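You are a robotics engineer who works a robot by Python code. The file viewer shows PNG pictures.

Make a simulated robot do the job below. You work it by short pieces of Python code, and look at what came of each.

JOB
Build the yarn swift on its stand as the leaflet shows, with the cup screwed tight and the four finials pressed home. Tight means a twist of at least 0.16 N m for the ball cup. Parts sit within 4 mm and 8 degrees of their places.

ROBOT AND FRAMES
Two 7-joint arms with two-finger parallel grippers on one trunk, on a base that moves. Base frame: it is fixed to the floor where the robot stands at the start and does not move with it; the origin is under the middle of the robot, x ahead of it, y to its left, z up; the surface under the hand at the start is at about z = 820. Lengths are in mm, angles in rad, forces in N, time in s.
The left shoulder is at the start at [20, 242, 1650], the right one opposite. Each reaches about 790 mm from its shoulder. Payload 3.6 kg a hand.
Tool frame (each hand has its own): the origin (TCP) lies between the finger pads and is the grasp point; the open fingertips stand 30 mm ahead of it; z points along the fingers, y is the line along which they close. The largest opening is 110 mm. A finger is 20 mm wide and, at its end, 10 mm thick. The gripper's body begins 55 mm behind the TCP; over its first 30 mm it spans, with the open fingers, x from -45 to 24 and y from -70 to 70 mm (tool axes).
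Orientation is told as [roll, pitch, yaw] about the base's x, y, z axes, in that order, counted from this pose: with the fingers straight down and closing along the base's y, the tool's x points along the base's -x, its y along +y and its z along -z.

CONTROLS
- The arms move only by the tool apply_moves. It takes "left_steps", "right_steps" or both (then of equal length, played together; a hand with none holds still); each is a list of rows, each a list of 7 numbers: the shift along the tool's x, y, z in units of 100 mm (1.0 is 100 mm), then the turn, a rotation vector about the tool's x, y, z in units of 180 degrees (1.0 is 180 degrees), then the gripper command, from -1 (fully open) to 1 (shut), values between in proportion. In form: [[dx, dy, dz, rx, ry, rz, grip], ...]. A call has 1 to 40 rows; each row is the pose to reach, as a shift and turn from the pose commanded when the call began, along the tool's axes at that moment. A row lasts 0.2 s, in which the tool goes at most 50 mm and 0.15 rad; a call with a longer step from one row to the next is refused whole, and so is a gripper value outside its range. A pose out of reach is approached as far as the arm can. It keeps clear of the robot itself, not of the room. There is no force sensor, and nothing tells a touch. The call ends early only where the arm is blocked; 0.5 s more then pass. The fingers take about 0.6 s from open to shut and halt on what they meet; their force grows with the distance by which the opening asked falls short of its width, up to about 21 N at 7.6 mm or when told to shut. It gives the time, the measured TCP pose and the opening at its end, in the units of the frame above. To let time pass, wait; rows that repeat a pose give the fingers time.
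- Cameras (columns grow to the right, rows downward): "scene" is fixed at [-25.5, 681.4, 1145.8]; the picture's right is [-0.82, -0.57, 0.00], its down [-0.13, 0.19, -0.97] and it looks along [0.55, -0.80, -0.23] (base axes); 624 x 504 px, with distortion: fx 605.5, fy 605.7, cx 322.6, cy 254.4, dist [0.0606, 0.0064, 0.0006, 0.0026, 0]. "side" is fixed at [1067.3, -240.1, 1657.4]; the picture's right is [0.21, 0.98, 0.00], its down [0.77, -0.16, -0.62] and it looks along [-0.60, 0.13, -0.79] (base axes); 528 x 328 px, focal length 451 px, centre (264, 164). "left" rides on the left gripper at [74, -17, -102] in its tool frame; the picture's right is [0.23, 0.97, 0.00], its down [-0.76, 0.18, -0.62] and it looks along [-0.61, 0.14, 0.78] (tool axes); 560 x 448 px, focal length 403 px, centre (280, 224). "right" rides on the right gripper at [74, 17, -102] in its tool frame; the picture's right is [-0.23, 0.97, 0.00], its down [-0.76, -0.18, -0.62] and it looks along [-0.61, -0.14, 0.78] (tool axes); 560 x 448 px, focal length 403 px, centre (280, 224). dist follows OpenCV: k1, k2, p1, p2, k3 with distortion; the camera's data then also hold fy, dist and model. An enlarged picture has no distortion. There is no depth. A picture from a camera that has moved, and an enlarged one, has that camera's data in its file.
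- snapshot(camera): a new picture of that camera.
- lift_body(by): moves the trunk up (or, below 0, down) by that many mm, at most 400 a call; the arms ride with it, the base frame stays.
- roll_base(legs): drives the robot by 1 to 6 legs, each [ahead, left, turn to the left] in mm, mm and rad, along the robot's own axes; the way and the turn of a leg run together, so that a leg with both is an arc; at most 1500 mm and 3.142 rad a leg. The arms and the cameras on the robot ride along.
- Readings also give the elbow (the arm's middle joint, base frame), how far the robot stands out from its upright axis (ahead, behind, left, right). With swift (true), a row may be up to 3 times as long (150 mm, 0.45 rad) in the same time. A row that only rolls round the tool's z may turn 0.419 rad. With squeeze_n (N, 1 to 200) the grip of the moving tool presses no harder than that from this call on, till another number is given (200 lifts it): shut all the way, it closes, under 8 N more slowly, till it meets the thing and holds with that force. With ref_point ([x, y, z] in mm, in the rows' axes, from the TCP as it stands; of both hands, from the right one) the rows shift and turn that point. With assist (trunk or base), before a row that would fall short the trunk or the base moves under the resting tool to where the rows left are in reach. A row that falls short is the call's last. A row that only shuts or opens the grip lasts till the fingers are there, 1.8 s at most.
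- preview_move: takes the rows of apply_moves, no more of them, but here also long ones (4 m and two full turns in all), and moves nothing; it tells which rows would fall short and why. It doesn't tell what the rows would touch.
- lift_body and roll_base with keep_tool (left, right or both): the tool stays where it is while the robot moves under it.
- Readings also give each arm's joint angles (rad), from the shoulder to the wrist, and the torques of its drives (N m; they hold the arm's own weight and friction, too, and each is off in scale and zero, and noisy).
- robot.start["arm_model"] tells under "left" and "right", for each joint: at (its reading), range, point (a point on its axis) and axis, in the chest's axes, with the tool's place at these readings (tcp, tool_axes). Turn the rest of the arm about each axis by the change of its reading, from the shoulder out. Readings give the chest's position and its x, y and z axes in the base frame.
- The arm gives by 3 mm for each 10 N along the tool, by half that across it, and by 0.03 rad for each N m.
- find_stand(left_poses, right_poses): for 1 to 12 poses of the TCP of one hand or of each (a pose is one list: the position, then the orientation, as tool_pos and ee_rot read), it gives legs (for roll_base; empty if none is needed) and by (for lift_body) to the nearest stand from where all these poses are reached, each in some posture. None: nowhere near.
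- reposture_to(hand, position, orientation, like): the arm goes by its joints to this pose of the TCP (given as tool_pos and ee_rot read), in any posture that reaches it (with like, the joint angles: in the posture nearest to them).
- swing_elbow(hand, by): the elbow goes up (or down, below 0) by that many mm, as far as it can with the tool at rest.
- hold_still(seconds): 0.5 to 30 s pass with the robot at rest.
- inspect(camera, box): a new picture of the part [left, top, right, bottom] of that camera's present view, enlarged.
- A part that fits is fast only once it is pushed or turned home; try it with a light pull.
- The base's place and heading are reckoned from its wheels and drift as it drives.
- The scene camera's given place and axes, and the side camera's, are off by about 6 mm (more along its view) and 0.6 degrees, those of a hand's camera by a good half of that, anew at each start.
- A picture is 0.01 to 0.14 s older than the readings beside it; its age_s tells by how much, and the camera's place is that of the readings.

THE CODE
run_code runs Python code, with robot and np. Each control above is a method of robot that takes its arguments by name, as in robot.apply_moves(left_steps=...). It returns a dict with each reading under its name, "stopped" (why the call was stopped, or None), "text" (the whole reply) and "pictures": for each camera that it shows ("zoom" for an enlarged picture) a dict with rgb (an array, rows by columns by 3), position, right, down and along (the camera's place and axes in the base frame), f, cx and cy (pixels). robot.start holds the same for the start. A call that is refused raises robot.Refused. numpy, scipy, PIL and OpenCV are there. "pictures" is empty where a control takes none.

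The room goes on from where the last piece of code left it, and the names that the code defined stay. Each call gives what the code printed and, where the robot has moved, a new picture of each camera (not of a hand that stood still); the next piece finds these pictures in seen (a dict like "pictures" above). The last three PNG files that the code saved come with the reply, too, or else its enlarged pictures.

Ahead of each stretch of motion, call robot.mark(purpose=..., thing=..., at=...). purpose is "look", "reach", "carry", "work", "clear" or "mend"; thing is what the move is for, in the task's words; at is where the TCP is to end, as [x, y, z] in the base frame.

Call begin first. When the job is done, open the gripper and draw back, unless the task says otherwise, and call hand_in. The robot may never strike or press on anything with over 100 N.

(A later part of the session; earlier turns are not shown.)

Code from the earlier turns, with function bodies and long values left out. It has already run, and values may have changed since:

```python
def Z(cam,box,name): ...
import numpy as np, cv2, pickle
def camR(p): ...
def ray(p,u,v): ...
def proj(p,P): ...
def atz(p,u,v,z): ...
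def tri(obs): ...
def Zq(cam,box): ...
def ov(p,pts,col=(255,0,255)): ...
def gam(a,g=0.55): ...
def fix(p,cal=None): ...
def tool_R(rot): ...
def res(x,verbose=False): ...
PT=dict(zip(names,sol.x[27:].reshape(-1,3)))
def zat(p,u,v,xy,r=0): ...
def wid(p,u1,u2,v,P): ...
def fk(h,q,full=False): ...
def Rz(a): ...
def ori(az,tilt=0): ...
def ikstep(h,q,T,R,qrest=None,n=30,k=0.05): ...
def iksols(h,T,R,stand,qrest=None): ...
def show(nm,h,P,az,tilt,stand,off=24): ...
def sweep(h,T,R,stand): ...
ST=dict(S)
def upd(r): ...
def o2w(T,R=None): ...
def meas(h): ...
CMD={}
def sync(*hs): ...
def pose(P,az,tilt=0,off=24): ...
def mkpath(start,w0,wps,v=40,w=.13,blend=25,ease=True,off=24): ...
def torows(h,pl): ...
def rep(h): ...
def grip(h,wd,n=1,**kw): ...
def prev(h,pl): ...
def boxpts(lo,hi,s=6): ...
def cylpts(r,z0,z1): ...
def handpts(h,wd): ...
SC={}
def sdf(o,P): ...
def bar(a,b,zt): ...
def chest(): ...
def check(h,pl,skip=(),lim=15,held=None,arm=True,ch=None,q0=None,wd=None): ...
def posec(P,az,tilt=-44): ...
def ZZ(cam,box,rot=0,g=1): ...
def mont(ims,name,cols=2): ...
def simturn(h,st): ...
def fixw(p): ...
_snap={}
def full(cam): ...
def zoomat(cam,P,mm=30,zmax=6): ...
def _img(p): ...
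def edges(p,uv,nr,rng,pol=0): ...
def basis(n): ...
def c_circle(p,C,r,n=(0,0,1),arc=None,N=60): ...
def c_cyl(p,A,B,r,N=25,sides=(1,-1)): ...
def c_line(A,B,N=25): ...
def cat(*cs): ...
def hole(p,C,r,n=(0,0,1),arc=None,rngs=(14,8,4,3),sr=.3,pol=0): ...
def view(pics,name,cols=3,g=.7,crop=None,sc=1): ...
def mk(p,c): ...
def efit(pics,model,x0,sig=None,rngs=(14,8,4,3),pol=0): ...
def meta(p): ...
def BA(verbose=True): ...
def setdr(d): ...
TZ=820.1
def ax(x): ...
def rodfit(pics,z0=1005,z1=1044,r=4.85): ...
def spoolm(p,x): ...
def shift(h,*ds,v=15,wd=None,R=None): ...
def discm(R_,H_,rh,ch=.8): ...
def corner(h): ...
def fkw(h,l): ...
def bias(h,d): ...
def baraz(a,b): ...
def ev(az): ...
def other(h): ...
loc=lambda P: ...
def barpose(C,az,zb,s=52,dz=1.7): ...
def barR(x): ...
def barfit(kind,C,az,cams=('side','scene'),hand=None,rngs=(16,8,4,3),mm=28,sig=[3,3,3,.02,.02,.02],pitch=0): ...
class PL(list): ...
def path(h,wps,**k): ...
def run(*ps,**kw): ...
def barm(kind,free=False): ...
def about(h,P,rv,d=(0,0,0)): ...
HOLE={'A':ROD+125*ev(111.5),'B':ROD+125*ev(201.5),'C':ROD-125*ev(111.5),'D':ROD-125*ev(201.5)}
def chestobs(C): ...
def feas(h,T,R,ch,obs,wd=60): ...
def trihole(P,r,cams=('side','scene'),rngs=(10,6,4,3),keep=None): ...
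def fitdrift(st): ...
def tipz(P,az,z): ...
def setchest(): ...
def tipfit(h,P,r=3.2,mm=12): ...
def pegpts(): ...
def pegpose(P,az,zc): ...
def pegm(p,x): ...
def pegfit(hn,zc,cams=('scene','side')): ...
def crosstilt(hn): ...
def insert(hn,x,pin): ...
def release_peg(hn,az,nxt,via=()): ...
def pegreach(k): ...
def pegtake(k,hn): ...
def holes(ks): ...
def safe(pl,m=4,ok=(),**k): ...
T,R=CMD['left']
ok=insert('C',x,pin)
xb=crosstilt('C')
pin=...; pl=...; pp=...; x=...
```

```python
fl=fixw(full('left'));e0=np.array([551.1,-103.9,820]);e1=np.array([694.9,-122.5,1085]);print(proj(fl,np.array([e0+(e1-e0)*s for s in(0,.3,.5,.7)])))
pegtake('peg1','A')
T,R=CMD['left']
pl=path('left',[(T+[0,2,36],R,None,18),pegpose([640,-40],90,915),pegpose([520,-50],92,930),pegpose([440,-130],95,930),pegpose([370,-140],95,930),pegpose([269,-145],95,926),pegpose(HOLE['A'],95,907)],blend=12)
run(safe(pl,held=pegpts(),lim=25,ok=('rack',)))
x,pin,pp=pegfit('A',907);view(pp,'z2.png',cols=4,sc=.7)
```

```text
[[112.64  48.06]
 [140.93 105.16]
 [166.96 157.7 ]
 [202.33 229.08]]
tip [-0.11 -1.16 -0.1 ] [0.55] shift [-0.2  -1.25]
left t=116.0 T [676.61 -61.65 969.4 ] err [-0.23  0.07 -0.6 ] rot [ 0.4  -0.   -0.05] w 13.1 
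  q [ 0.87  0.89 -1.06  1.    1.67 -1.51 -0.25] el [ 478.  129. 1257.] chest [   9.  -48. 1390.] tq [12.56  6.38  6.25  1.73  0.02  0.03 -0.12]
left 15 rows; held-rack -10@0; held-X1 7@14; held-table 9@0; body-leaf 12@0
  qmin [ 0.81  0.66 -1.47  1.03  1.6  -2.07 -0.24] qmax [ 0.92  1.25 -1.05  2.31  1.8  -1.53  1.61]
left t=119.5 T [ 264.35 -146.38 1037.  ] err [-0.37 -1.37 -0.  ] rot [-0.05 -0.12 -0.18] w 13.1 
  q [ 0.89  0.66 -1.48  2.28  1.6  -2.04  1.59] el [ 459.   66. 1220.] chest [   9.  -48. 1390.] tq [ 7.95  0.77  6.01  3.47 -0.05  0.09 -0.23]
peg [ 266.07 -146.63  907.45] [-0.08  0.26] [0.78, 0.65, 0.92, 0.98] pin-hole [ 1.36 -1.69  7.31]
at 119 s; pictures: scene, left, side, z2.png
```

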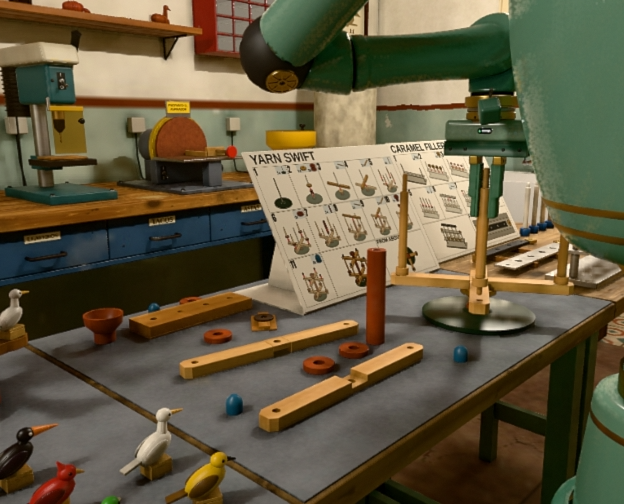

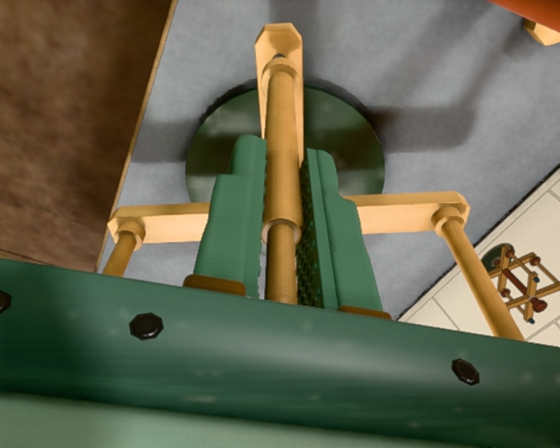

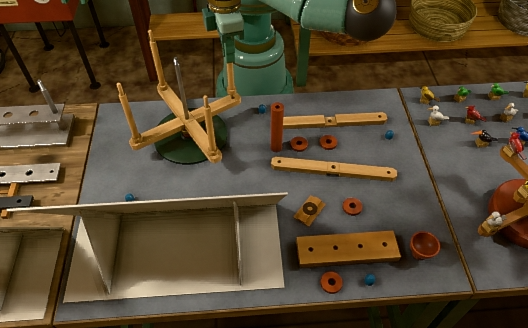

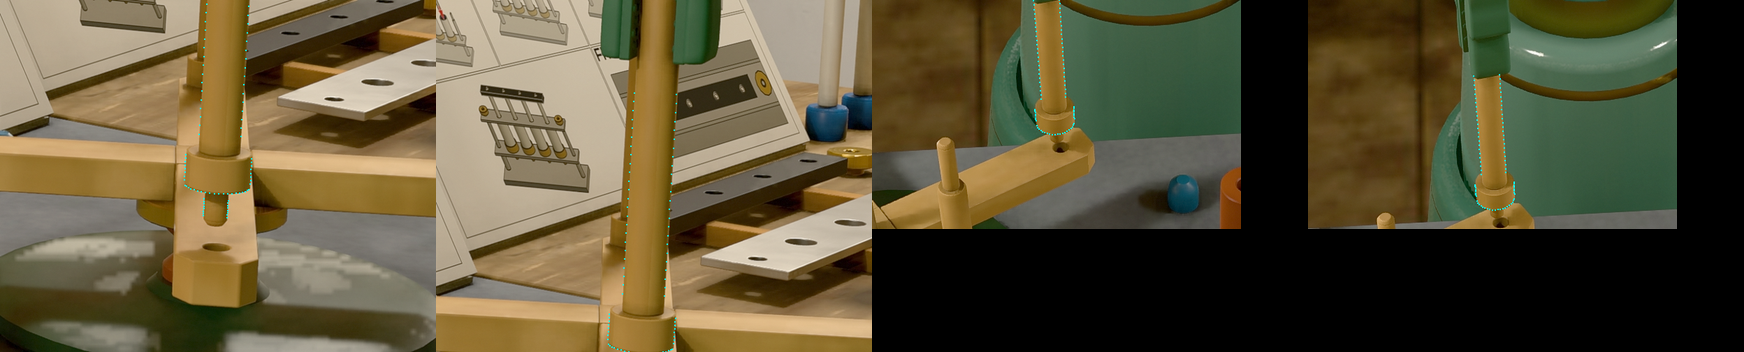

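```python
ok=insert('A',x,pin+[0,.5,0]);print(ok);rep('left')
```

```text
peg [ 264.9  -144.64  895.74] [-0.07  0.14] [0.8, 0.66, 0.96, 0.98] pin-hole [ 0.19  0.33 -4.4 ]
bar [ 308.84 -261.48  870.37] [110.65  -0.21  -0.2 ] [0.3, 0.53, 0.37, 0.54, 0.56, 0.58]
peg [ 265.03 -145.07  887.09] [-0.13  0.22] [0.66, 0.81, 0.81, 0.8] pin-hole [  0.34  -0.12 -13.06]
bar [ 308.62 -261.23  870.2 ] [110.71  -0.09   0.13] [0.34, 0.55, 0.33, 0.49, 0.5, 0.47]
True
left t=121.5 T [ 264.34 -145.78 1015.3 ] err [ 1.07 -1.79 -1.19] rot [ 0.07 -0.11 -0.18] w 13.1 
  q [ 0.83  0.66 -1.48  2.24  1.52 -2.01  1.54] el [ 453.   75. 1210.] chest [   8.  -48. 1390.] tq [ 7.91  0.96  5.76  4.12 -0.05  0.   -0.13]
at 122 s; pictures: scene, left, side, z1.png
```

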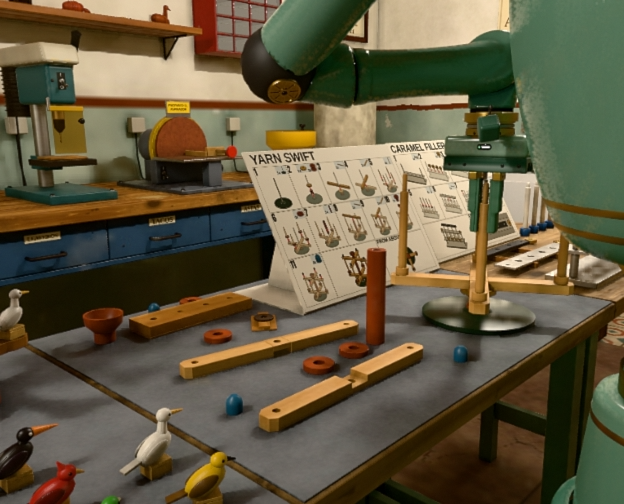

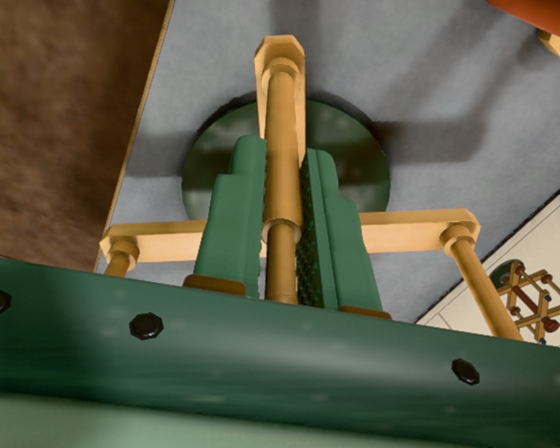

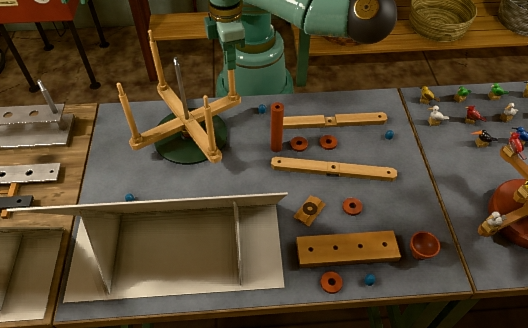

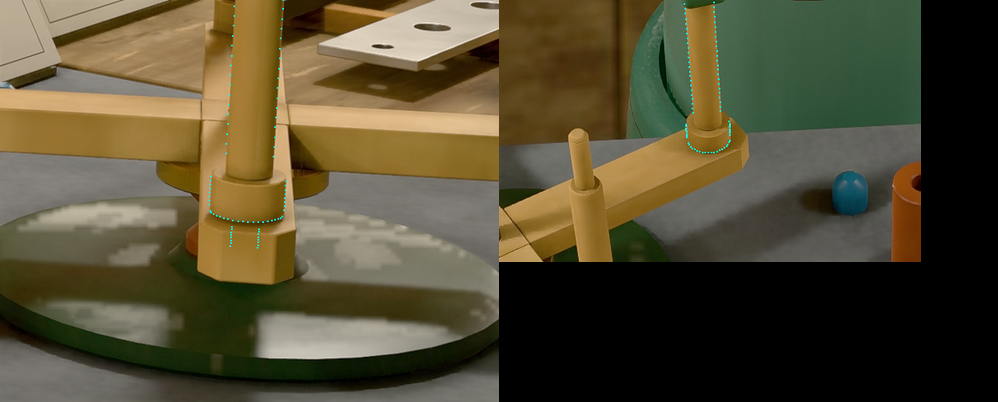

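```python
XC=np.array([308.7,-261.5,0])
def setcross(th,XC=XC):
    for k in list(SC):
        if k in('pA','pB','pC','pD','X1','X2') or k.startswith('pg'): del SC[k]
    for i in range(4): SC['pg%d'%i]=('cyl',XC+125*ev(th+90*i),7,886,1054)
    SC['X1']=bar(XC+125*ev(th),XC-125*ev(th),886.2);SC['X2']=bar(XC+125*ev(th+90),XC-125*ev(th+90),886.2)
def pg(a): return XC+125*ev(a)
def pc(P,z,az,t=-44): return posec([P[0],P[1],z],az,t)
def simseq(seq,cur,q,wd=44,lim=16,ch=None):
    for nm,w,*o in seq:
        o=o[0] if o else {}
        pl=mkpath(cur,wd,w,blend=16);print(nm,end=' ');q=check('left',pl,q0=q,lim=lim,skip=('table',)+o.get('skip',()),wd=o.get('wd',wd),ch=ch);cur=w[-1]
    return cur,q
th=45;setcross(th)
R4,R3,R2,R1=[PT['ring%d'%i] for i in(4,3,2,1)]
a,b,c=pg(th-90),pg(th+90),pg(th)
seq=[('up',[tipz(b+[10,25,0],95,1085),pc([520,-10],1010,140,-25),pc(R4+[-25,8,0],880,160),pc(R4,821.5,160)],{'wd':56}),
('r4',[pc(R4+[-10,3,0],880,160),pc([570,-20],1000,110),pc([490,-170],1085,65),pc(a+[8,8,0],1085,45),pc(a,1066,45)]),('down',[pc(a,899,45)]),
('out',[pc(a+45*ev(40),915,45),pc([480,-270],1090,50),pc([520,-60],1060,85),pc(R3+[-5,10,0],880,110),pc(R3,821.5,110)],{'wd':56}),
('r3',[pc(R3,880,110),pc([450,0],1050,70),pc([300,-130],1085,48),pc(b,1085,45),pc(b,1066,45)]),('down',[pc(b,899,45)]),
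('out',[pc(b+45*ev(45),915,45),pc([290,-90],1000,55),pc([390,40],985,75),pc(R2,880,75),pc(R2,821.5,75)],{'wd':56}),
('r2',[pc(R2,880,75),pc([450,-20],1030,50),pc(c+[10,10,0],1085,30),pc(c,1066,30)]),('down',[pc(c,899,30)])]
cur,q=simseq(seq,tipz(b,95,986),np.array(ST['left_joint angles']))
for s in np.linspace(0,1,7)[1:]:
    setcross(th-90*s);cur,q=simseq([('drag',[pc(pg(th-90*s),899,30+15*s)],{'skip':('pg0','X1','X2')})],cur,q,lim=25)
```

```text
up left 20 rows; ik-reach -8@6; cam-chest -2@0; fing-rack 4@19; fing-ring4 6@19; body-chest 9@2; fing-pg1 13@2
  qmin [ 0.51  0.5  -1.52  0.71  0.19 -2.19  1.45] qmax [ 1.1   1.51 -1.14  2.49  1.91 -0.32  1.93]
r4 left 21 rows; fing-ring4 14@0
  qmin [ 0.19  0.57 -1.24  0.9   0.04 -1.39 -0.61] qmax [ 0.91  1.59 -0.77  1.95  2.06 -0.07  1.64]
down left 6 rows; body-pg3 13@3; fing-X2 13@5; fing-pg3 15@0
  qmin [ 0.72  0.33 -0.97  0.92  1.89 -1.35 -1.11] qmax [ 0.86  0.55 -0.92  1.42  1.95 -1.21 -0.61]
out left 20 rows; ik-reach -27@15; fing-ring3 7@19
  qmin [-0.51  0.38 -1.09  0.95  1.93 -1.42 -2.2 ] qmax [ 0.82  1.64 -0.31  2.    2.84 -0.23 -0.59]
r3 left 16 rows; ik-reach -76@15; fing-ring3 15@0
  qmin [-1.13  1.07 -0.46  1.25  0.31 -0.89 -1.77] qmax [-0.26  2.38  0.67  2.49  2.84 -0.24  1.02]
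down left 6 rows; ik-reach -251@5; body-pg1 13@3; fing-X2 13@5; fing-pg1 15@0
  qmin [-1.13  2.44  0.33  2.19 -0.74 -0.68  1.25] qmax [-1.13  2.55  0.57  2.43  0.07 -0.35  2.15]
out left 13 rows; ik-reach -52@10; fing-ring2 7@12; fing-U2 14@12
  qmin [-1.13  1.23 -1.92  1.49 -2.61 -0.73  2.22] qmax [ 0.51  2.55  0.28  2.32 -0.84 -0.32  2.98]
r2 left 12 rows; ik-reach -50@11; fing-ring2 14@0
  qmin [-1.05  1.27 -2.55  1.58 -2.84 -1.05  2.98] qmax [ 1.5   2.55 -0.11  2.01 -1.81 -0.24  2.98]
down left 6 rows; ik-reach -198@5; body-pg0 13@3; fing-X1 15@5; fing-pg0 15@0
  qmin [-1.13  2.55 -0.1   1.61 -1.95 -0.87  2.98] qmax [-1.08  2.55  0.03  1.87 -1.94 -0.8   2.98]
drag left 1 rows; ik-reach -210@0; body-pg0 13@0
  qmin [-1.13  2.55  0.03  1.54 -1.92 -0.82  2.98] qmax [-1.13  2.55  0.03  1.54 -1.92 -0.82  2.98]
drag left 1 rows; ik-reach -225@0; body-pg0 13@0
  qmin [-1.13  2.55  0.04  1.49 -1.91 -0.81  2.98] qmax [-1.13  2.55  0.04  1.49 -1.91 -0.81  2.98]
drag left 1 rows; ik-reach -242@0; body-pg0 13@0
  qmin [-1.13  2.55  0.07  1.45 -1.89 -0.77  2.98] qmax [-1.13  2.55  0.07  1.45 -1.89 -0.77  2.98]
drag left 1 rows; ik-reach -260@0; body-pg0 13@0
  qmin [-1.13  2.55  0.1   1.44 -1.86 -0.71  2.98] qmax [-1.13  2.55  0.1   1.44 -1.86 -0.71  2.98]
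drag left 1 rows; ik-reach -277@0; body-pg0 13@0
  qmin [-1.13  2.55  0.16  1.45 -1.83 -0.63  2.98] qmax [-1.13  2.55  0.16  1.45 -1.83 -0.63  2.98]
drag left 1 rows; ik-reach -292@0; body-pg0 13@0
  qmin [-1.13  2.55  0.24  1.48 -1.79 -0.54  2.98] qmax [-1.13  2.55  0.24  1.48 -1.79 -0.54  2.98]
at 122 s; pictures: none, as the robot has not moved
```

```python
setcross(20.8);LN=-20
PG={'D':pg(20.8),'A':pg(110.8),'B':pg(200.8),'C':pg(290.8)}
def pr_(P,z,az): return pc(P,z,az,LN)
q=np.array(ST['left_joint angles']);C,H=chest();lo=(C-[0,0,90],H)
cur,q=simseq([('up',[tipz(PG['A']+[3,8,0],95,1080),pr_([480,-60],1075,130),pr_(R4+[-60,15,0],1000,172),pr_(R4,945,172)],{'wd':56})],CMD['left'],q)
cur,q=simseq([('dn',[pr_(R4,821.3,172)],{'wd':56}),('up',[pr_(R4,850,172)])],pr_(R4,855,172),q,ch=lo)
seq=[('r4',[pr_([660,-20],990,160),pr_([500,-100],1075,125),pr_(PG['D']+[3,6,0],1085,100),pr_(PG['D'],1066,100)]),('down',[pr_(PG['D'],970,100)]),
('out',[pr_(PG['D']+25*ev(100),1030,100),pr_([500,-80],1020,110),pr_(R3,880,120),pr_(R3,821.3,120)],{'wd':56}),
('r3',[pr_(R3,880,120),pr_([510,-80],1070,110),pr_([430,-260],1095,100),pr_(PG['C']+[3,6,0],1085,100),pr_(PG['C'],1066,100)]),('down',[pr_(PG['C'],970,100)]),
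('out',[pr_(PG['C']+15*ev(100),1085,100),pr_([400,-100],1090,95),pr_(R2,920,87),pr_(R2,821.3,87)],{'wd':56}),
('r2',[pr_(R2,900,87),pr_([420,-30],1030,87),pr_([320,-200],1095,85),pr_(PG['B']+[5,5,0],1085,85),pr_(PG['B'],1066,85)]),('down',[pr_(PG['B'],970,85)]),
('out',[pr_(PG['B']+15*ev(85),1085,85),pr_([400,-120],1090,87),pr_(R1,980,87),pr_(R1,821.3,87)],{'wd':56}),
('r1',[pr_(R1,980,87),pr_([370,-100],1080,70),pr_(PG['A']+[5,0,0],1085,60),pr_(PG['A'],1066,60)]),('down',[pr_(PG['A'],970,60)])]
cur,q=simseq(seq,pr_(R4,940,172),q)
```

```text
up left 17 rows; fing-pg1 16@2
  qmin [ 0.73  0.67 -1.47  1.02  1.32 -2.13  1.12] qmax [ 1.07  1.45 -1.06  2.49  1.87 -1.14  1.76]
dn left 1 rows; fing-ring4 6@0; upper-chest 11@0
  qmin [ 0.81  0.87 -1.07  0.88  1.3  -1.04  1.04] qmax [ 0.81  0.87 -1.07  0.88  1.3  -1.04  1.04]
up left 1 rows; upper-chest 11@0
  qmin [ 0.82  0.94 -1.06  1.    1.32 -1.13  1.11] qmax [ 0.82  0.94 -1.06  1.    1.32 -1.13  1.11]
r4 left 13 rows; 
  qmin [ 0.7   0.9  -1.13  1.16  1.31 -1.65  1.01] qmax [ 0.93  1.34 -1.07  2.22  1.51 -1.14  1.28]
down left 4 rows; body-pg0 4@3; fing-pg0 15@0
  qmin [ 0.72  0.83 -1.17  1.92  1.19 -1.58  0.85] qmax [ 0.86  0.89 -1.14  2.07  1.41 -1.39  0.98]
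out left 13 rows; fing-ring3 7@12; fing-pg0 16@2
  qmin [ 0.36  0.87 -1.23  1.34  1.2  -1.5   0.06] qmax [ 0.78  1.41 -1.06  2.15  1.4  -0.38  0.95]
r3 left 18 rows; fing-ring3 14@0
  qmin [ 0.36  0.33 -1.22  1.43  1.25 -1.81  0.14] qmax [ 1.06  1.46 -0.99  2.17  1.55 -0.41  1.15]
down left 4 rows; cam-rod 2@3; body-pg3 4@3; fing-pg3 15@0
  qmin [ 0.89  0.29 -1.24  1.46  1.16 -1.72  0.94] qmax [ 1.01  0.32 -1.2   1.61  1.35 -1.51  1.09]
out left 19 rows; fing-ring2 7@18; fing-U2 16@18
  qmin [ 0.15  0.31 -1.33  1.52  0.49 -1.85  0.47] qmax [ 1.02  1.57 -0.99  2.47  1.51 -0.36  1.22]
r2 left 17 rows; fing-ring2 14@0
  qmin [ 0.15  0.24 -1.34  1.9   0.51 -2.04  0.41] qmax [ 0.96  1.57 -1.02  2.45  1.55 -0.39  1.46]
down left 4 rows; body-pg2 4@3; fing-pg2 15@0
  qmin [ 0.74  0.25 -1.4   1.88  1.07 -1.97  1.18] qmax [ 0.88  0.26 -1.35  2.03  1.34 -1.73  1.38]
out left 19 rows; fing-ring1 7@18; fing-D1 13@18; fing-U2 16@18
  qmin [ 0.09  0.26 -1.38  1.84  0.73 -2.09  0.33] qmax [ 0.92  1.49 -0.88  2.42  1.55 -0.63  1.48]
r1 left 12 rows; ik-reach -7@11; fing-ring1 14@0
  qmin [ 0.09  0.85 -1.09  1.92  0.74 -1.84  0.37] qmax [ 0.67  1.5  -0.85  2.49  1.58 -0.67  0.73]
down left 4 rows; body-pg1 4@3; fing-pg1 15@0
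  qmin [ 0.38  0.82 -1.1   2.3   1.15 -1.78  0.42] qmax [ 0.57  0.85 -1.07  2.48  1.42 -1.56  0.66]
at 122 s; pictures: none, as the robot has not moved
```

```python
def pr_(P,z,az,t=-20):
    x0=5 if t else 0;R=ori(az,t);return np.array([P[0],P[1],z+(10-x0)*np.sin(np.radians(-t))])-R@np.array([x0,0,30.]),R
robot.mark(purpose='clear',thing='peg',at=[275,-140,1110])
grip('left',38,quiet=True)
R4=np.array([746.5,-38.6,829.2])
pl=path('left',[(*tipz(PG['A']+[2,3,0],95,1072),44),(*tipz([340,-150],105,1088),56),(*pr_([500,-70],1075,130,-10),60),(*pr_(R4+[-60,15,0],1000,172),60),(*pr_(R4,945,172),60)],blend=14)
safe(pl,lim=20)
robot.mark(purpose='reach',thing='ring',at=pr_(R4,821.3,172)[0].round().tolist())
run(pl)
for k in'ABCD':
    x,pin,pp=pegfit(k,886);HOLE[k][:2]=x[:2]
```

```text
left 18 rows; fing-pg1 10@2
  qmin [ 0.76  0.67 -1.47  1.06  1.32 -2.12  1.15] qmax [ 1.08  1.34 -1.05  2.39  1.91 -1.15  1.73]
left t=126.3 T [741.18 -35.22 976.3 ] err [ 0.19  2.6  -0.31] rot [ 0.02  0.17 -0.11] w 59.9 
  q [ 0.83  0.97 -1.08  1.06  1.33 -1.14  1.15] el [ 481.  156. 1261.] chest [   8.  -48. 1390.] tq [11.63  7.71  6.47  1.22 -0.25  0.16 -0.21]
peg [ 264.93 -145.04  886.07] [0.04 0.13] [0.58, 0.68, 0.92, 0.89] pin-hole [  0.2   -0.07 -14.07]
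peg [ 192.99 -307.44  885.88] [ 0.02 -0.  ] [0.7, 0.72, 0.94, 0.95] pin-hole [  0.12   0.06 -14.04]
peg [ 352.94 -378.51  885.7 ] [0.15 0.05] [0.5, 0.56, 0.89, 0.93] pin-hole [ -0.49  -0.12 -13.98]
peg [ 425.06 -216.29  885.66] [0.02 0.11] [0.69, 0.72, 0.9, 0.9] pin-hole [ -0.22  -0.5  -14.28]
at 126 s; pictures: scene, left, side, 582_zoom.png, 583_zoom.png, 584_zoom.png
```

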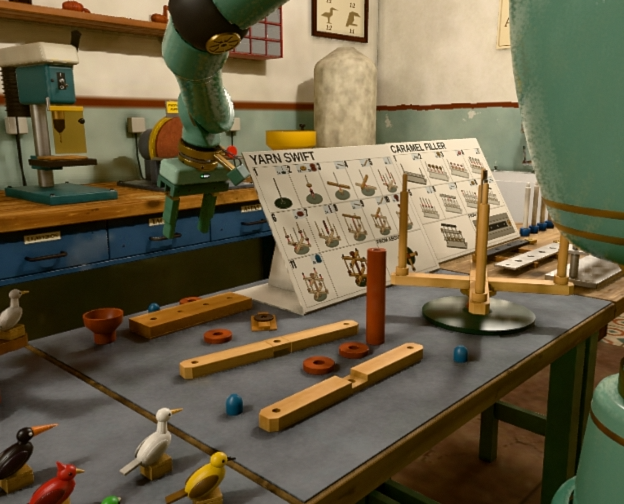

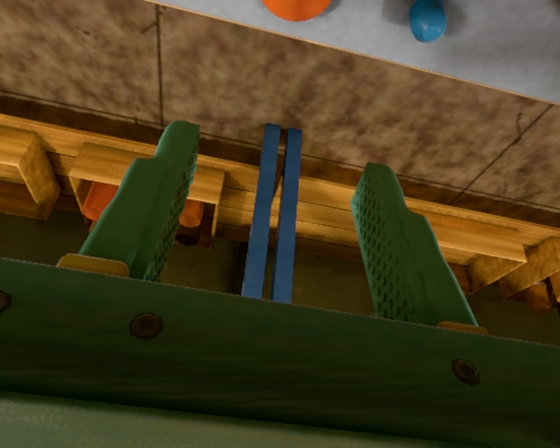

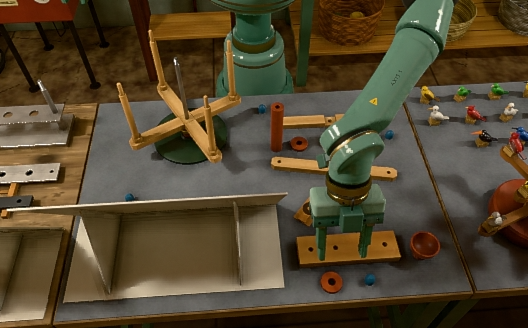

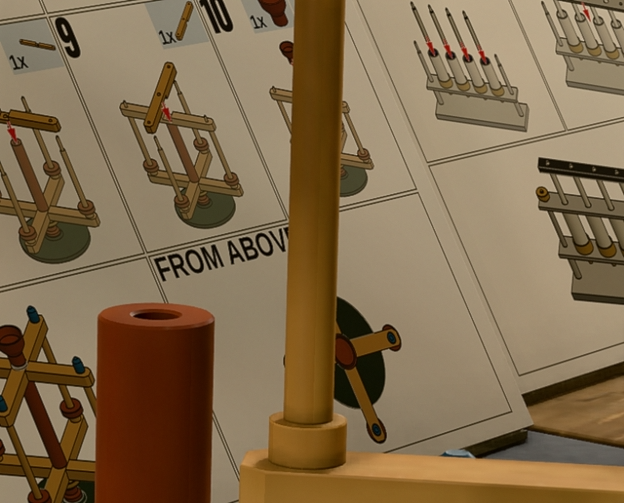

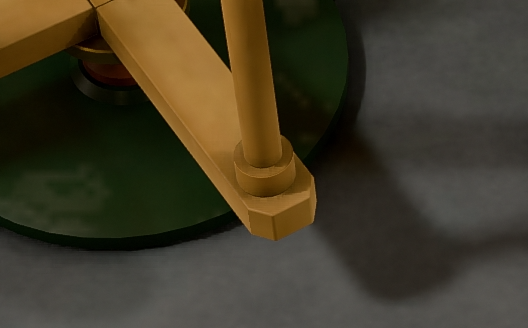

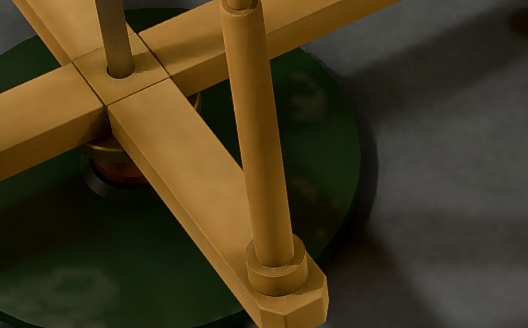

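```python
def lift(by,**k):
    "trunk move; the commanded poses ride along"
    m0={h:meas(h)[0] for h in CMD};r=upd(robot.lift_body(by=by,**k))
    if r.get('stopped') or 'reach' in r['text']: print(r['text'])
    sync();setchest();rep('left');return r
lift(-95)
def ringm(p,x): return discm(21,9,8.3)(p,x)
def ringfit(cams,C,sig=[3,3,2,.002,.002],rngs=(24,12,6,3),mm=28):
    pp=[p for p in(zoomat(c,np.array(C)+[0,0,4],mm) for c in cams) if p is not None]
    x,q=efit(pp,ringm,[*C,0,0],sig,rngs);print('ring',cams,x[:3],np.degrees(x[3:]),q);return x,q,pp
x,q,pp=ringfit(['left'],[*R4[:2],TZ]);x2,q2,pp2=ringfit(['side'],[*R4[:2],TZ],sig=[3,3,.01,.002,.002]);view(pp+pp2,'z1.png')
```

```text
left t=128.0 T [741.94 -38.11 883.1 ] err [0. 0. 0.] rot [0. 0. 0.] w 59.9 
  q [ 0.64  0.94 -0.68  1.15  1.2  -1.29  1.14] el [ 473.  163. 1137.] chest [  18.  -58. 1294.] tq [10.62  9.1   6.39  2.42 -0.27  0.19 -0.2 ]
ring ['left'] [747.41 -38.56 820.46] [ 0.01 -0.  ] [0.82]
ring ['side'] [746.68 -37.75 820.1 ] [ 0. -0.] [0.82]
at 128 s; pictures: scene, right, left, side, z1.png
```

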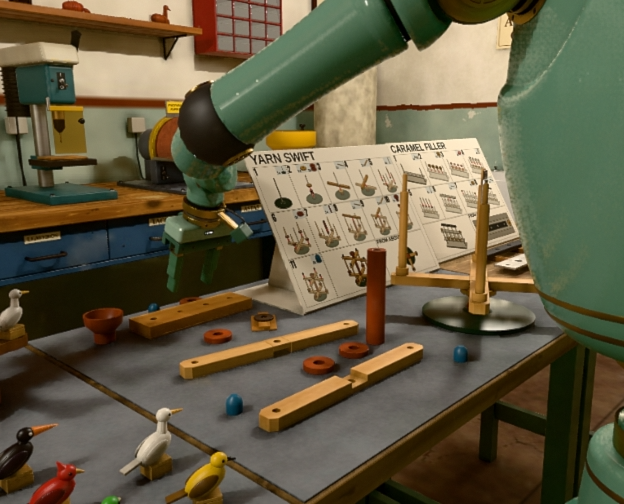

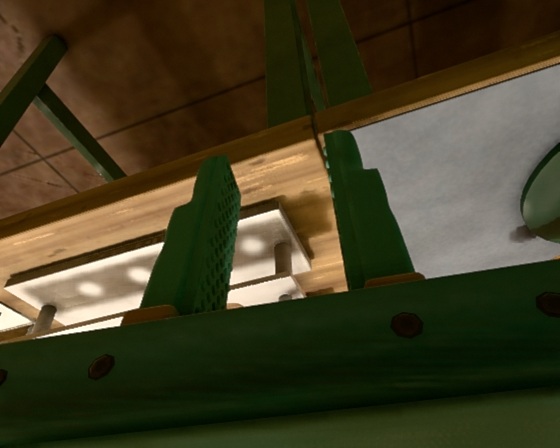

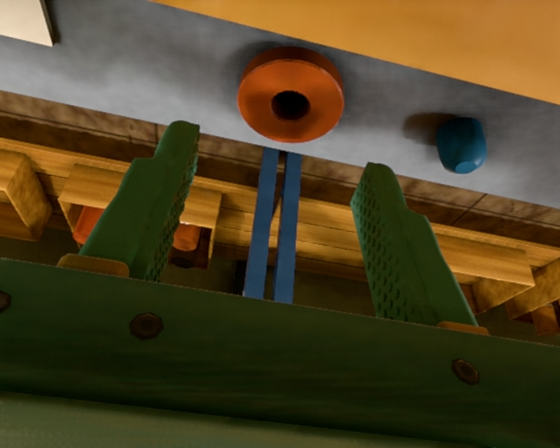

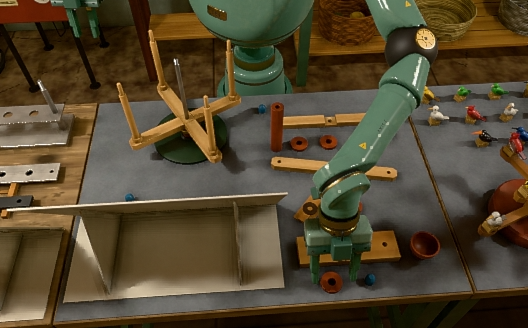

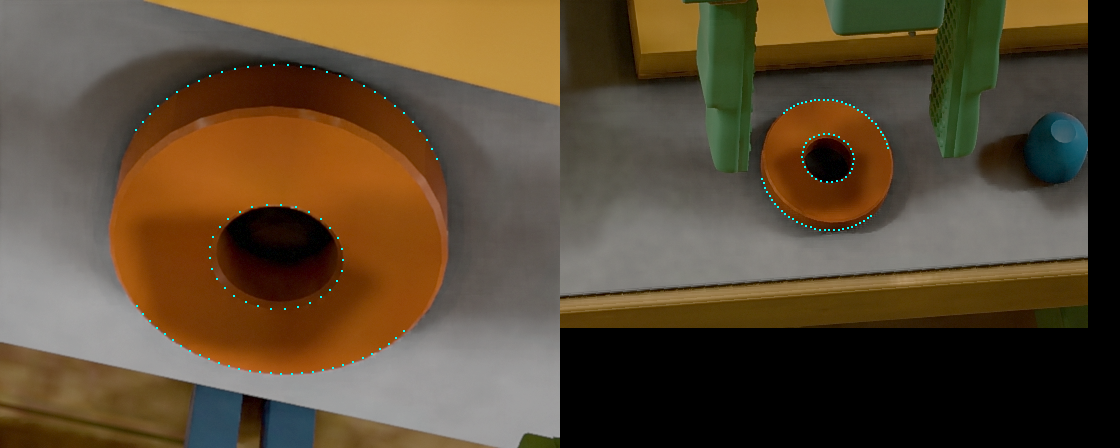

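```python
def lowz(h):
    T,R=meas(h);return min((T+R@[sx,0,30])[2] for sx in(-10,10))
def ringgrab(x,az,t,z=.9,name='ring'):
    g=pr_(x,x[2]+z,az,t);d=g[0]-meas('left')[0];d[:2]*=.85;print('d',d)
    run(path('left',[(CMD['left'][0]+d,g[1],56)],v=15),quiet=True)
    xx,q,pp=ringfit(['left'],[*x[:3]],rngs=(14,8,4,3));hh=lowz('left')-xx[2];print('tips over the table',hh)
    if hh>2.2: run(shift('left',[0,0,1.0-hh],v=5),quiet=True)
    grip('left',0);assert 37<ST['left_grip_width']<43
ringgrab(x,172,-20);del SC['ring4']
robot.mark(purpose='carry',thing='ring',at=pr_(HOLE['D'],970,100)[0].round().tolist())
lift(95)
def inhand(t):
    T,R=meas('left');P=T+R@[5 if t else 0,0,30];P[2]=lowz('left')-1;return P
x,q,pp=ringfit(['left'],inhand(-20),sig=[3,3,2,.04,.04]);print(x[:3]-inhand(-20));view(pp,'z1.png')
```

```text
d [ -0.03   0.27 -30.13]
ring ['left'] [746.43 -38.12 820.99] [ 0.01 -0.01] [0.79]
tips over the table -1.0955345518092372
left t=130.2 T [741.44 -38.02 851.  ] err [-0.47 -0.18 -1.97] rot [ 0.19 -0.2   0.08] w 39.6 
  q [ 0.64  0.87 -0.7   1.04  1.14 -1.2   1.09] el [ 466.  149. 1126.] chest [  18.  -59. 1294.] tq [11.    8.92  5.93  2.65 -0.18  0.11 -0.16]
left t=131.9 T [742.25 -38.4  945.8 ] err [0. 0. 0.] rot [0. 0. 0.] w 39.6 
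  q [ 0.56  0.72 -0.4   0.95  0.99 -1.3   0.96] el [ 445.  131. 1194.] chest [   9.  -48. 1388.] tq [11.49  8.52  5.05  4.05 -0.19  0.07 -0.14]
ring ['left'] [747.21 -38.33 914.94] [-0.81 -0.26] [0.97]
[-0.57  0.69  1.75]
at 132 s; pictures: scene, right, left, side, z1.png
```

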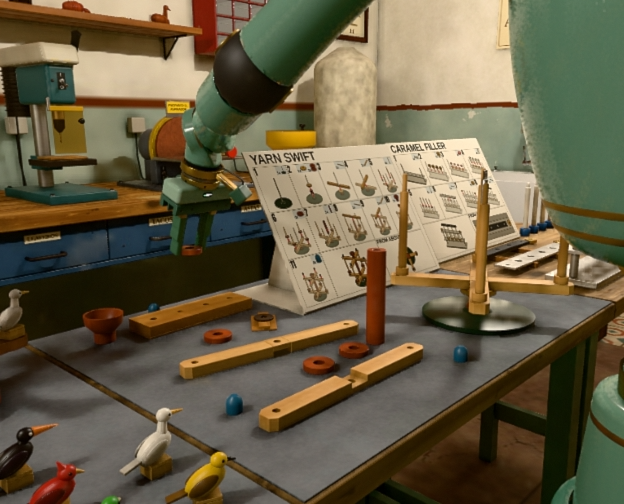

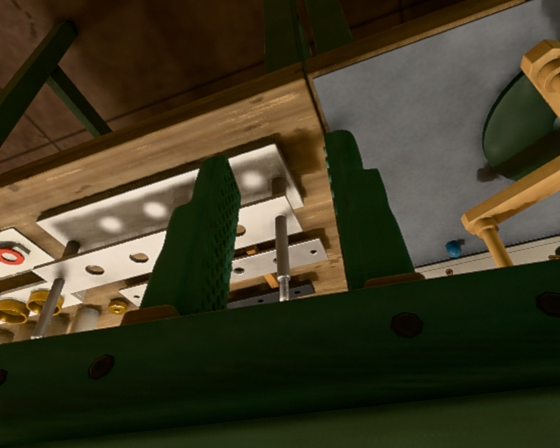

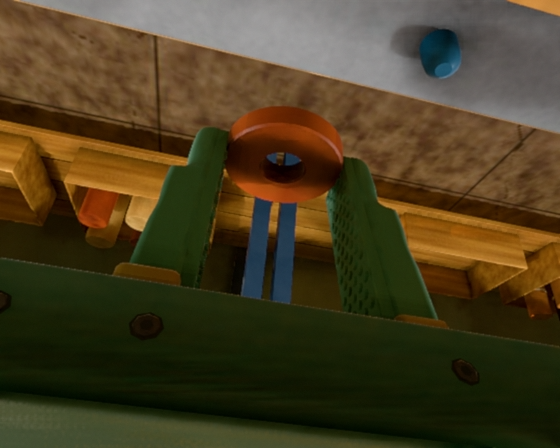

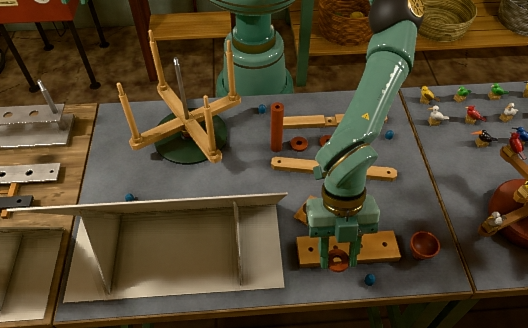

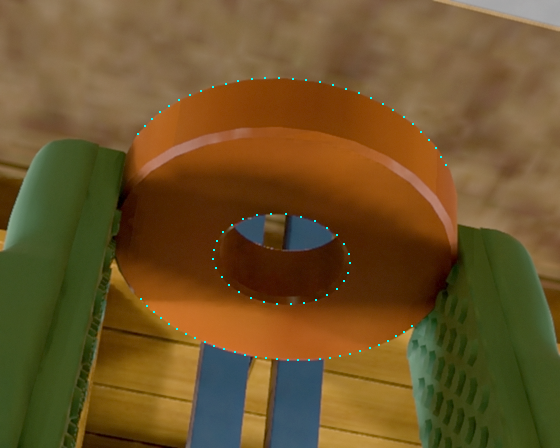

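```python
def ringpts(t):
    R=ori(0,t);x0=5 if t else 0;return (cylpts(21,-3,5)@R)+[x0,0,30]
pl=path('left',[pr_([670,-5],985,160),pr_([510,-80],1075,125),pr_(HOLE['D']+[3,6,0],1084,100),pr_(HOLE['D'],1065,100)],blend=16)
run(safe(pl,held=ringpts(-20),lim=20))
def tipm(p,x): return cat(c_cyl(p,[*x[:2],x[2]-26],[*x[:2],x[2]-4],4.05,12),c_cyl(p,[*x[:2],x[2]-60],[*x[:2],x[2]-32],6.93,14),c_circle(p,x[:3]-[0,0,.3],2.9,arc=(120,240),N=10))
def tipfit2(cams,P):
    pp=[zoomat(c,[P[0],P[1],1040],26) for c in cams];x,q=efit(pp,tipm,[P[0],P[1],1053.7],[3,3,.7],(14,8,4,3));print('tip',cams,x,q);return x,q,pp
def ringaim(hn,t,cams=('scene','side')):
    xt,qt,p1=tipfit2(cams,HOLE[hn]);xh,qh,p2=ringfit(['left'],inhand(t),sig=[3,3,2,.04,.04])
    x,q,p3=ringfit(cams,xh[:3],sig=[3,3,2,.01,.01],rngs=(14,8,4,3));view(p1+p3,'z1.png',cols=4,sc=.7)
    d=xt-x[:3];print('d',d,'err',meas('left')[0]-CMD['left'][0]);return d,x
d,x=ringaim('D',-20)
```

```text
left 13 rows; fing-pg0 11@12; held-pg0 16@12
  qmin [ 0.05  0.72 -0.67  1.12  1.04 -2.01  0.98] qmax [ 0.57  1.19 -0.24  2.24  1.54 -1.36  1.12]
left t=135.0 T [ 422.77 -209.26 1098.2 ] err [-1.32  1.55  1.59] rot [-0.09 -0.12 -0.32] w 39.6 
  q [ 0.55  0.73 -0.68  2.12  1.48 -1.97  0.97] el [ 438.  129. 1189.] chest [  10.  -47. 1389.] tq [ 9.61  3.47  6.11  3.67 -0.08  0.06 -0.15]
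tip ('scene', 'side') [ 425.27 -216.27 1054.61] [0.92, 0.76]
ring ['left'] [ 424.04 -214.32 1067.38] [-0.48  0.63] [0.92]
ring ('scene', 'side') [ 423.59 -213.01 1066.53] [ 0.18 -0.14] [0.61, 0.44]
d [  1.69  -3.26 -11.92] err [-1.32  1.55  1.59]
at 135 s; pictures: scene, left, side, z1.png
```

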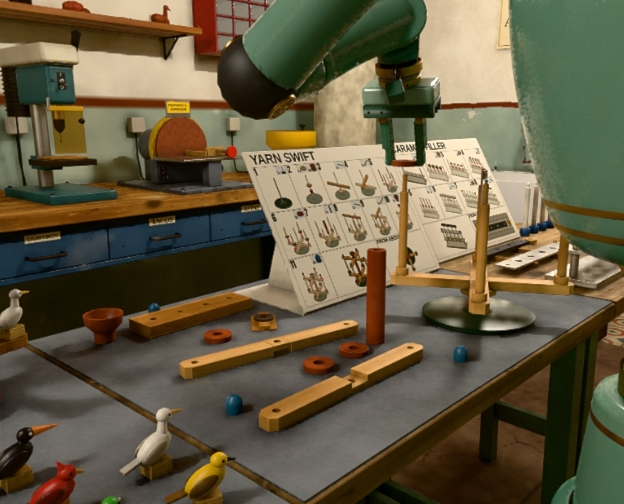

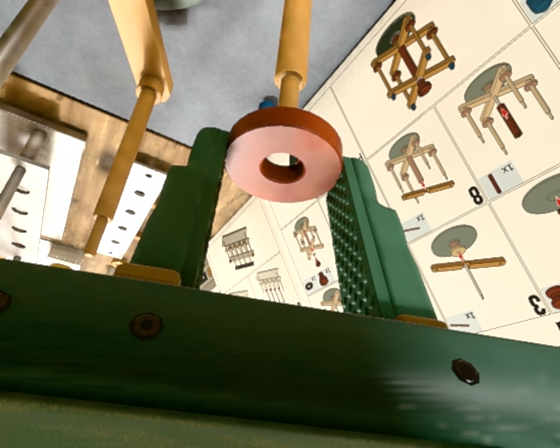

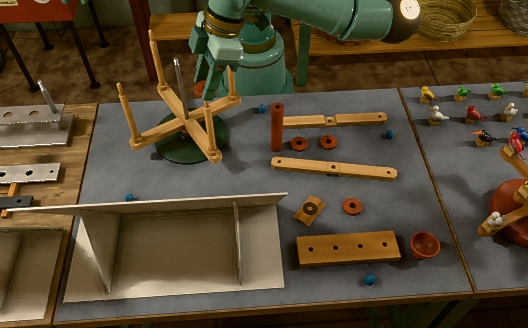

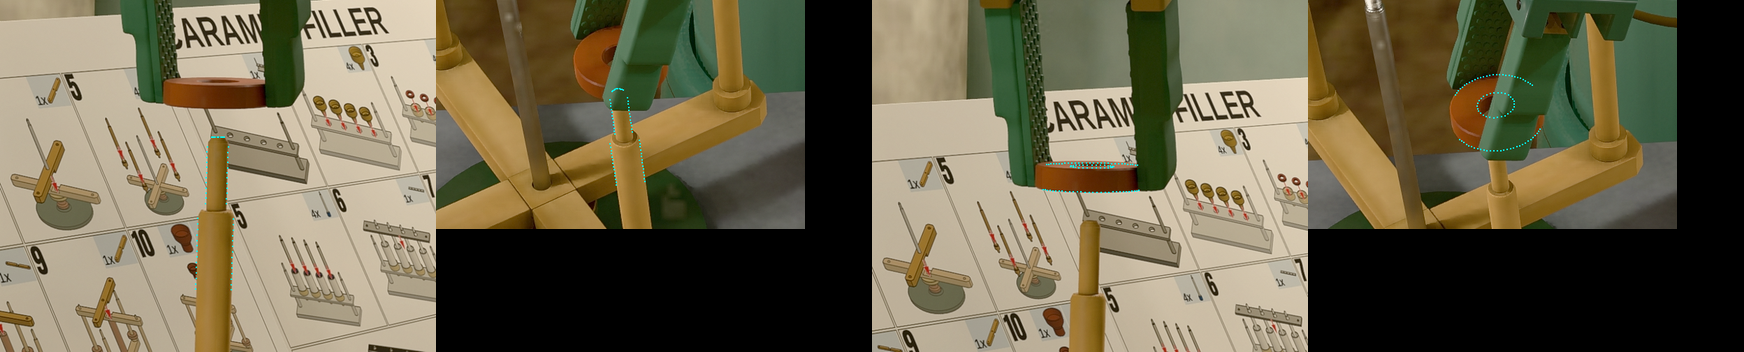

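```python
run(shift('left',[1.3,-2.4,-6],[1.3,-2.4,1031-x[2]],v=14))
xh,qh,p2=ringfit(['left'],inhand(-20),sig=[3,3,2,.04,.04])
x,q,p3=ringfit(('scene','side'),xh[:3],sig=[3,3,2,.01,.01],rngs=(14,8,4,3));view(p2+p3,'z1.png',cols=4,sc=.8)
print(HOLE['D']-x[:3])
```

```text
left t=136.7 T [ 424.43 -212.32 1062.3 ] err [-0.96  0.89  1.22] rot [-0.09 -0.13 -0.21] w 39.6 
  q [ 0.48  0.7  -0.68  2.06  1.35 -1.86  0.87] el [ 424.  133. 1176.] chest [   9.  -47. 1390.] tq [ 8.72  4.13  6.24  4.35  0.    0.14 -0.18]
ring ['left'] [ 425.97 -215.86 1032.79] [-0.45  0.79] [0.87]
ring ('scene', 'side') [ 425.44 -216.03 1031.56] [-0.33  0.88] [0.76, 0.52]
[  -0.39   -0.25 -145.62]
at 137 s; pictures: scene, left, side, z1.png
```

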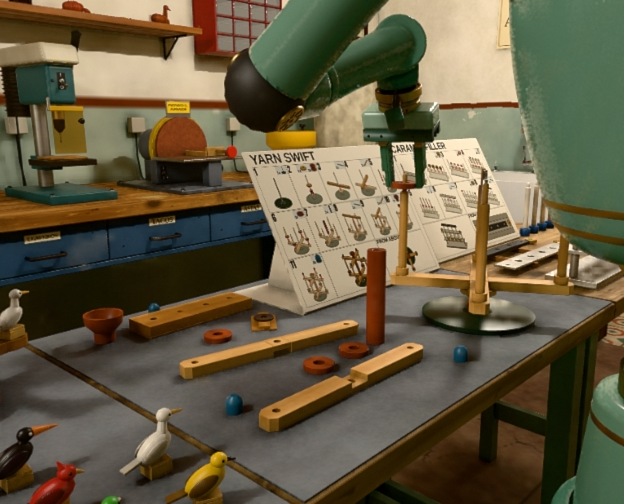

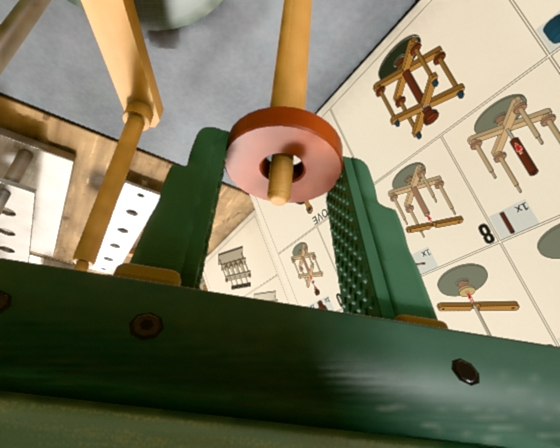

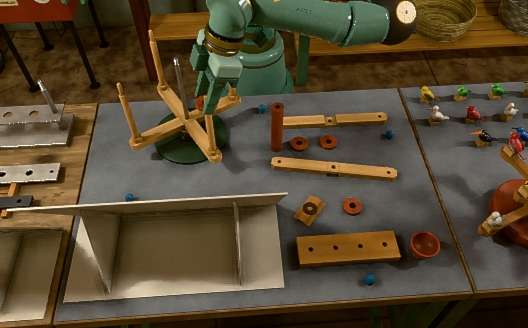

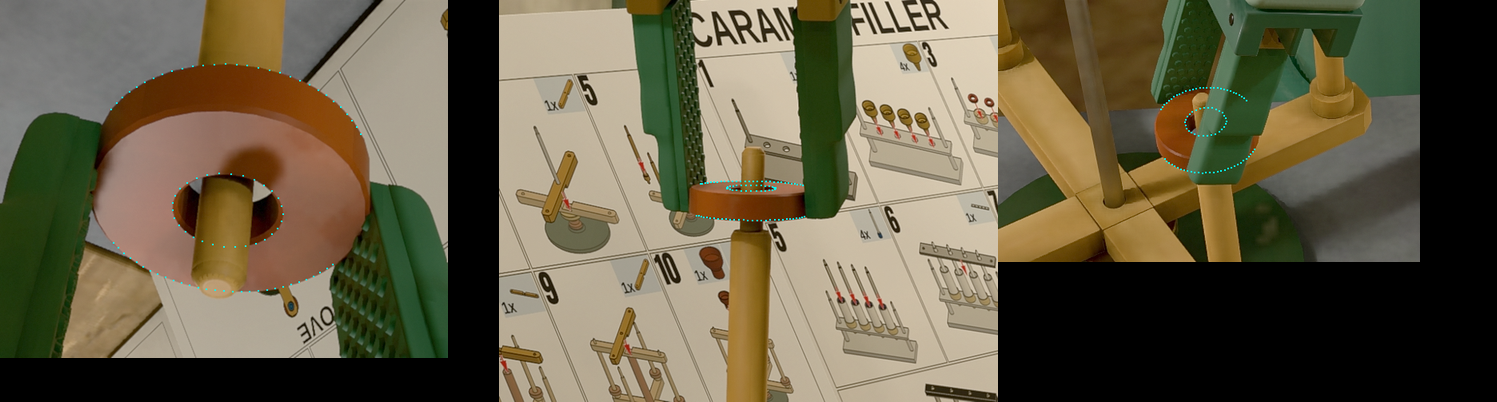

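```python
run(shift('left',[-.3,-.2,-10,],[-.3,-.2,970.5-x[2]],v=14))
xh,qh,p2=ringfit(['left'],inhand(-20),sig=[3,3,2,.04,.04]);xb=crosstilt('D')
if abs(np.degrees(xb[4]))<.5 and np.abs(np.degrees(xh[3:])).max()<4:
    robot.mark(purpose='clear',thing='ring',at=[425,-175,1090])
    grip('left',54,quiet=True)
    x,q,pp=ringfit(('scene','side'),[*HOLE['D'][:2],898],sig=[3,3,3,.02,.02],rngs=(14,8,4,3));view(pp,'z1.png')
```

```text
left t=138.2 T [ 424.13 -212.23 1002.4 ] err [-0.96  1.18  2.38] rot [-0.09 -0.13 -0.21] w 39.6 
  q [ 0.37  0.65 -0.69  1.94  1.16 -1.68  0.71] el [ 397.  139. 1153.] chest [   9.  -47. 1390.] tq [ 8.06  3.51  5.84  5.25 -0.1   0.25 -0.17]
ring ['left'] [ 425.17 -216.58  971.41] [-0.34  0.68] [0.69]
bar [ 308.8  -261.89  870.52] [21.43  0.06 -0.53] [0.35, 0.45, 0.23, 0.24, 0.37, 0.25]
ring ('scene', 'side') [ 427.06 -220.77  898.51] [-0.18 -0.63] [0.36, 0.67]
at 141 s; pictures: scene, left, side, z1.png
```

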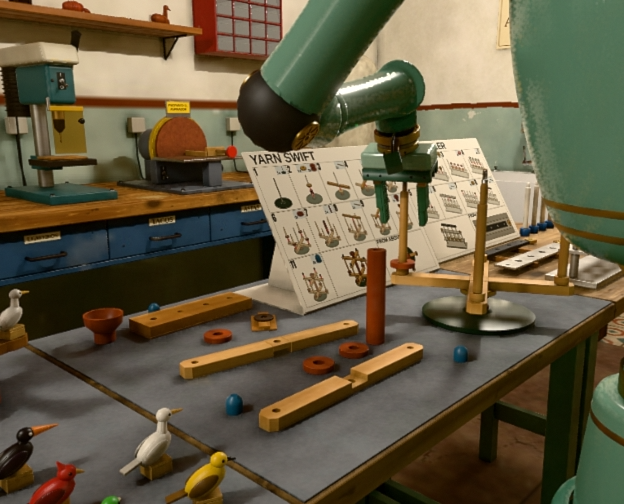

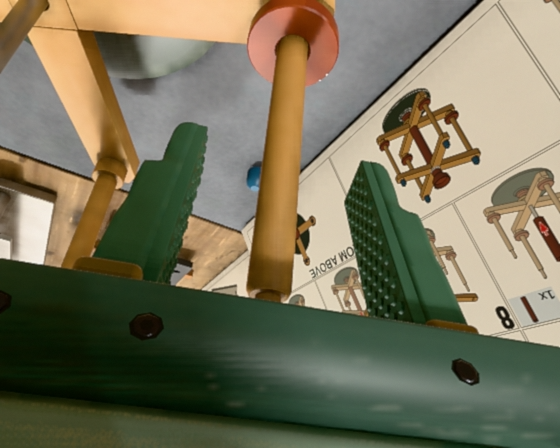

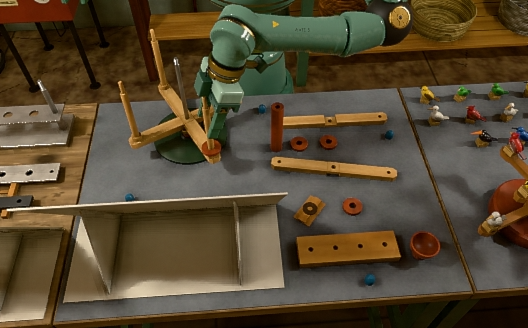

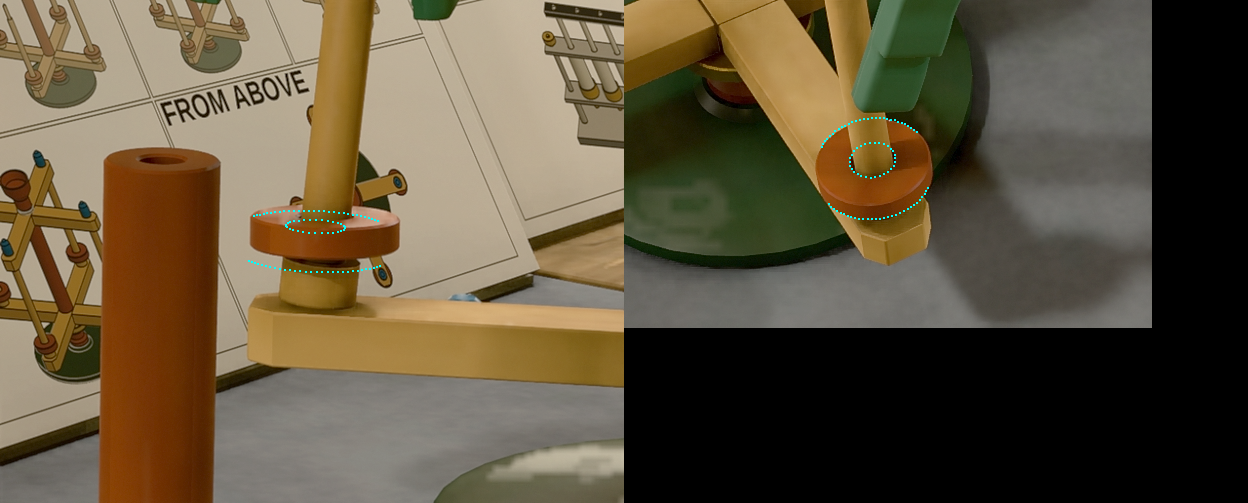

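```python
_snap.clear()
a=zoomat('scene',[308,-261,950],130);b=zoomat('side',[308,-261,950],130);c=zoomat('scene',[*HOLE['D'][:2],900],10);d_=zoomat('left',[*HOLE['D'][:2],900],40)
view([a,b,c,d_],'z1.png',cols=2)
print(a['raw'].get('age_s'))
for k in'ABCD':
    x,pin,pp=pegfit(k,886)
```

```text
0.053
peg [ 266.77 -145.4   884.98] [ 0.06 -0.95] [0.31, 0.31, 0.18, 0.17] pin-hole [  1.82  -0.12 -15.17]
peg [ 191.04 -302.75  885.98] [0.04 0.08] [0.6, 0.67, 0.93, 0.93] pin-hole [ -1.96   4.67 -13.93]
peg [ 352.37 -378.94  886.27] [0.56 0.13] [0.4, 0.48, 0.73, 0.73] pin-hole [ -0.71  -0.46 -13.41]
peg [ 425.92 -219.41  884.59] [ 0.32 -0.19] [0.53, 0.63, 0.52, 0.51] pin-hole [  0.78  -3.07 -15.34]
at 142 s; pictures: z1.png
```

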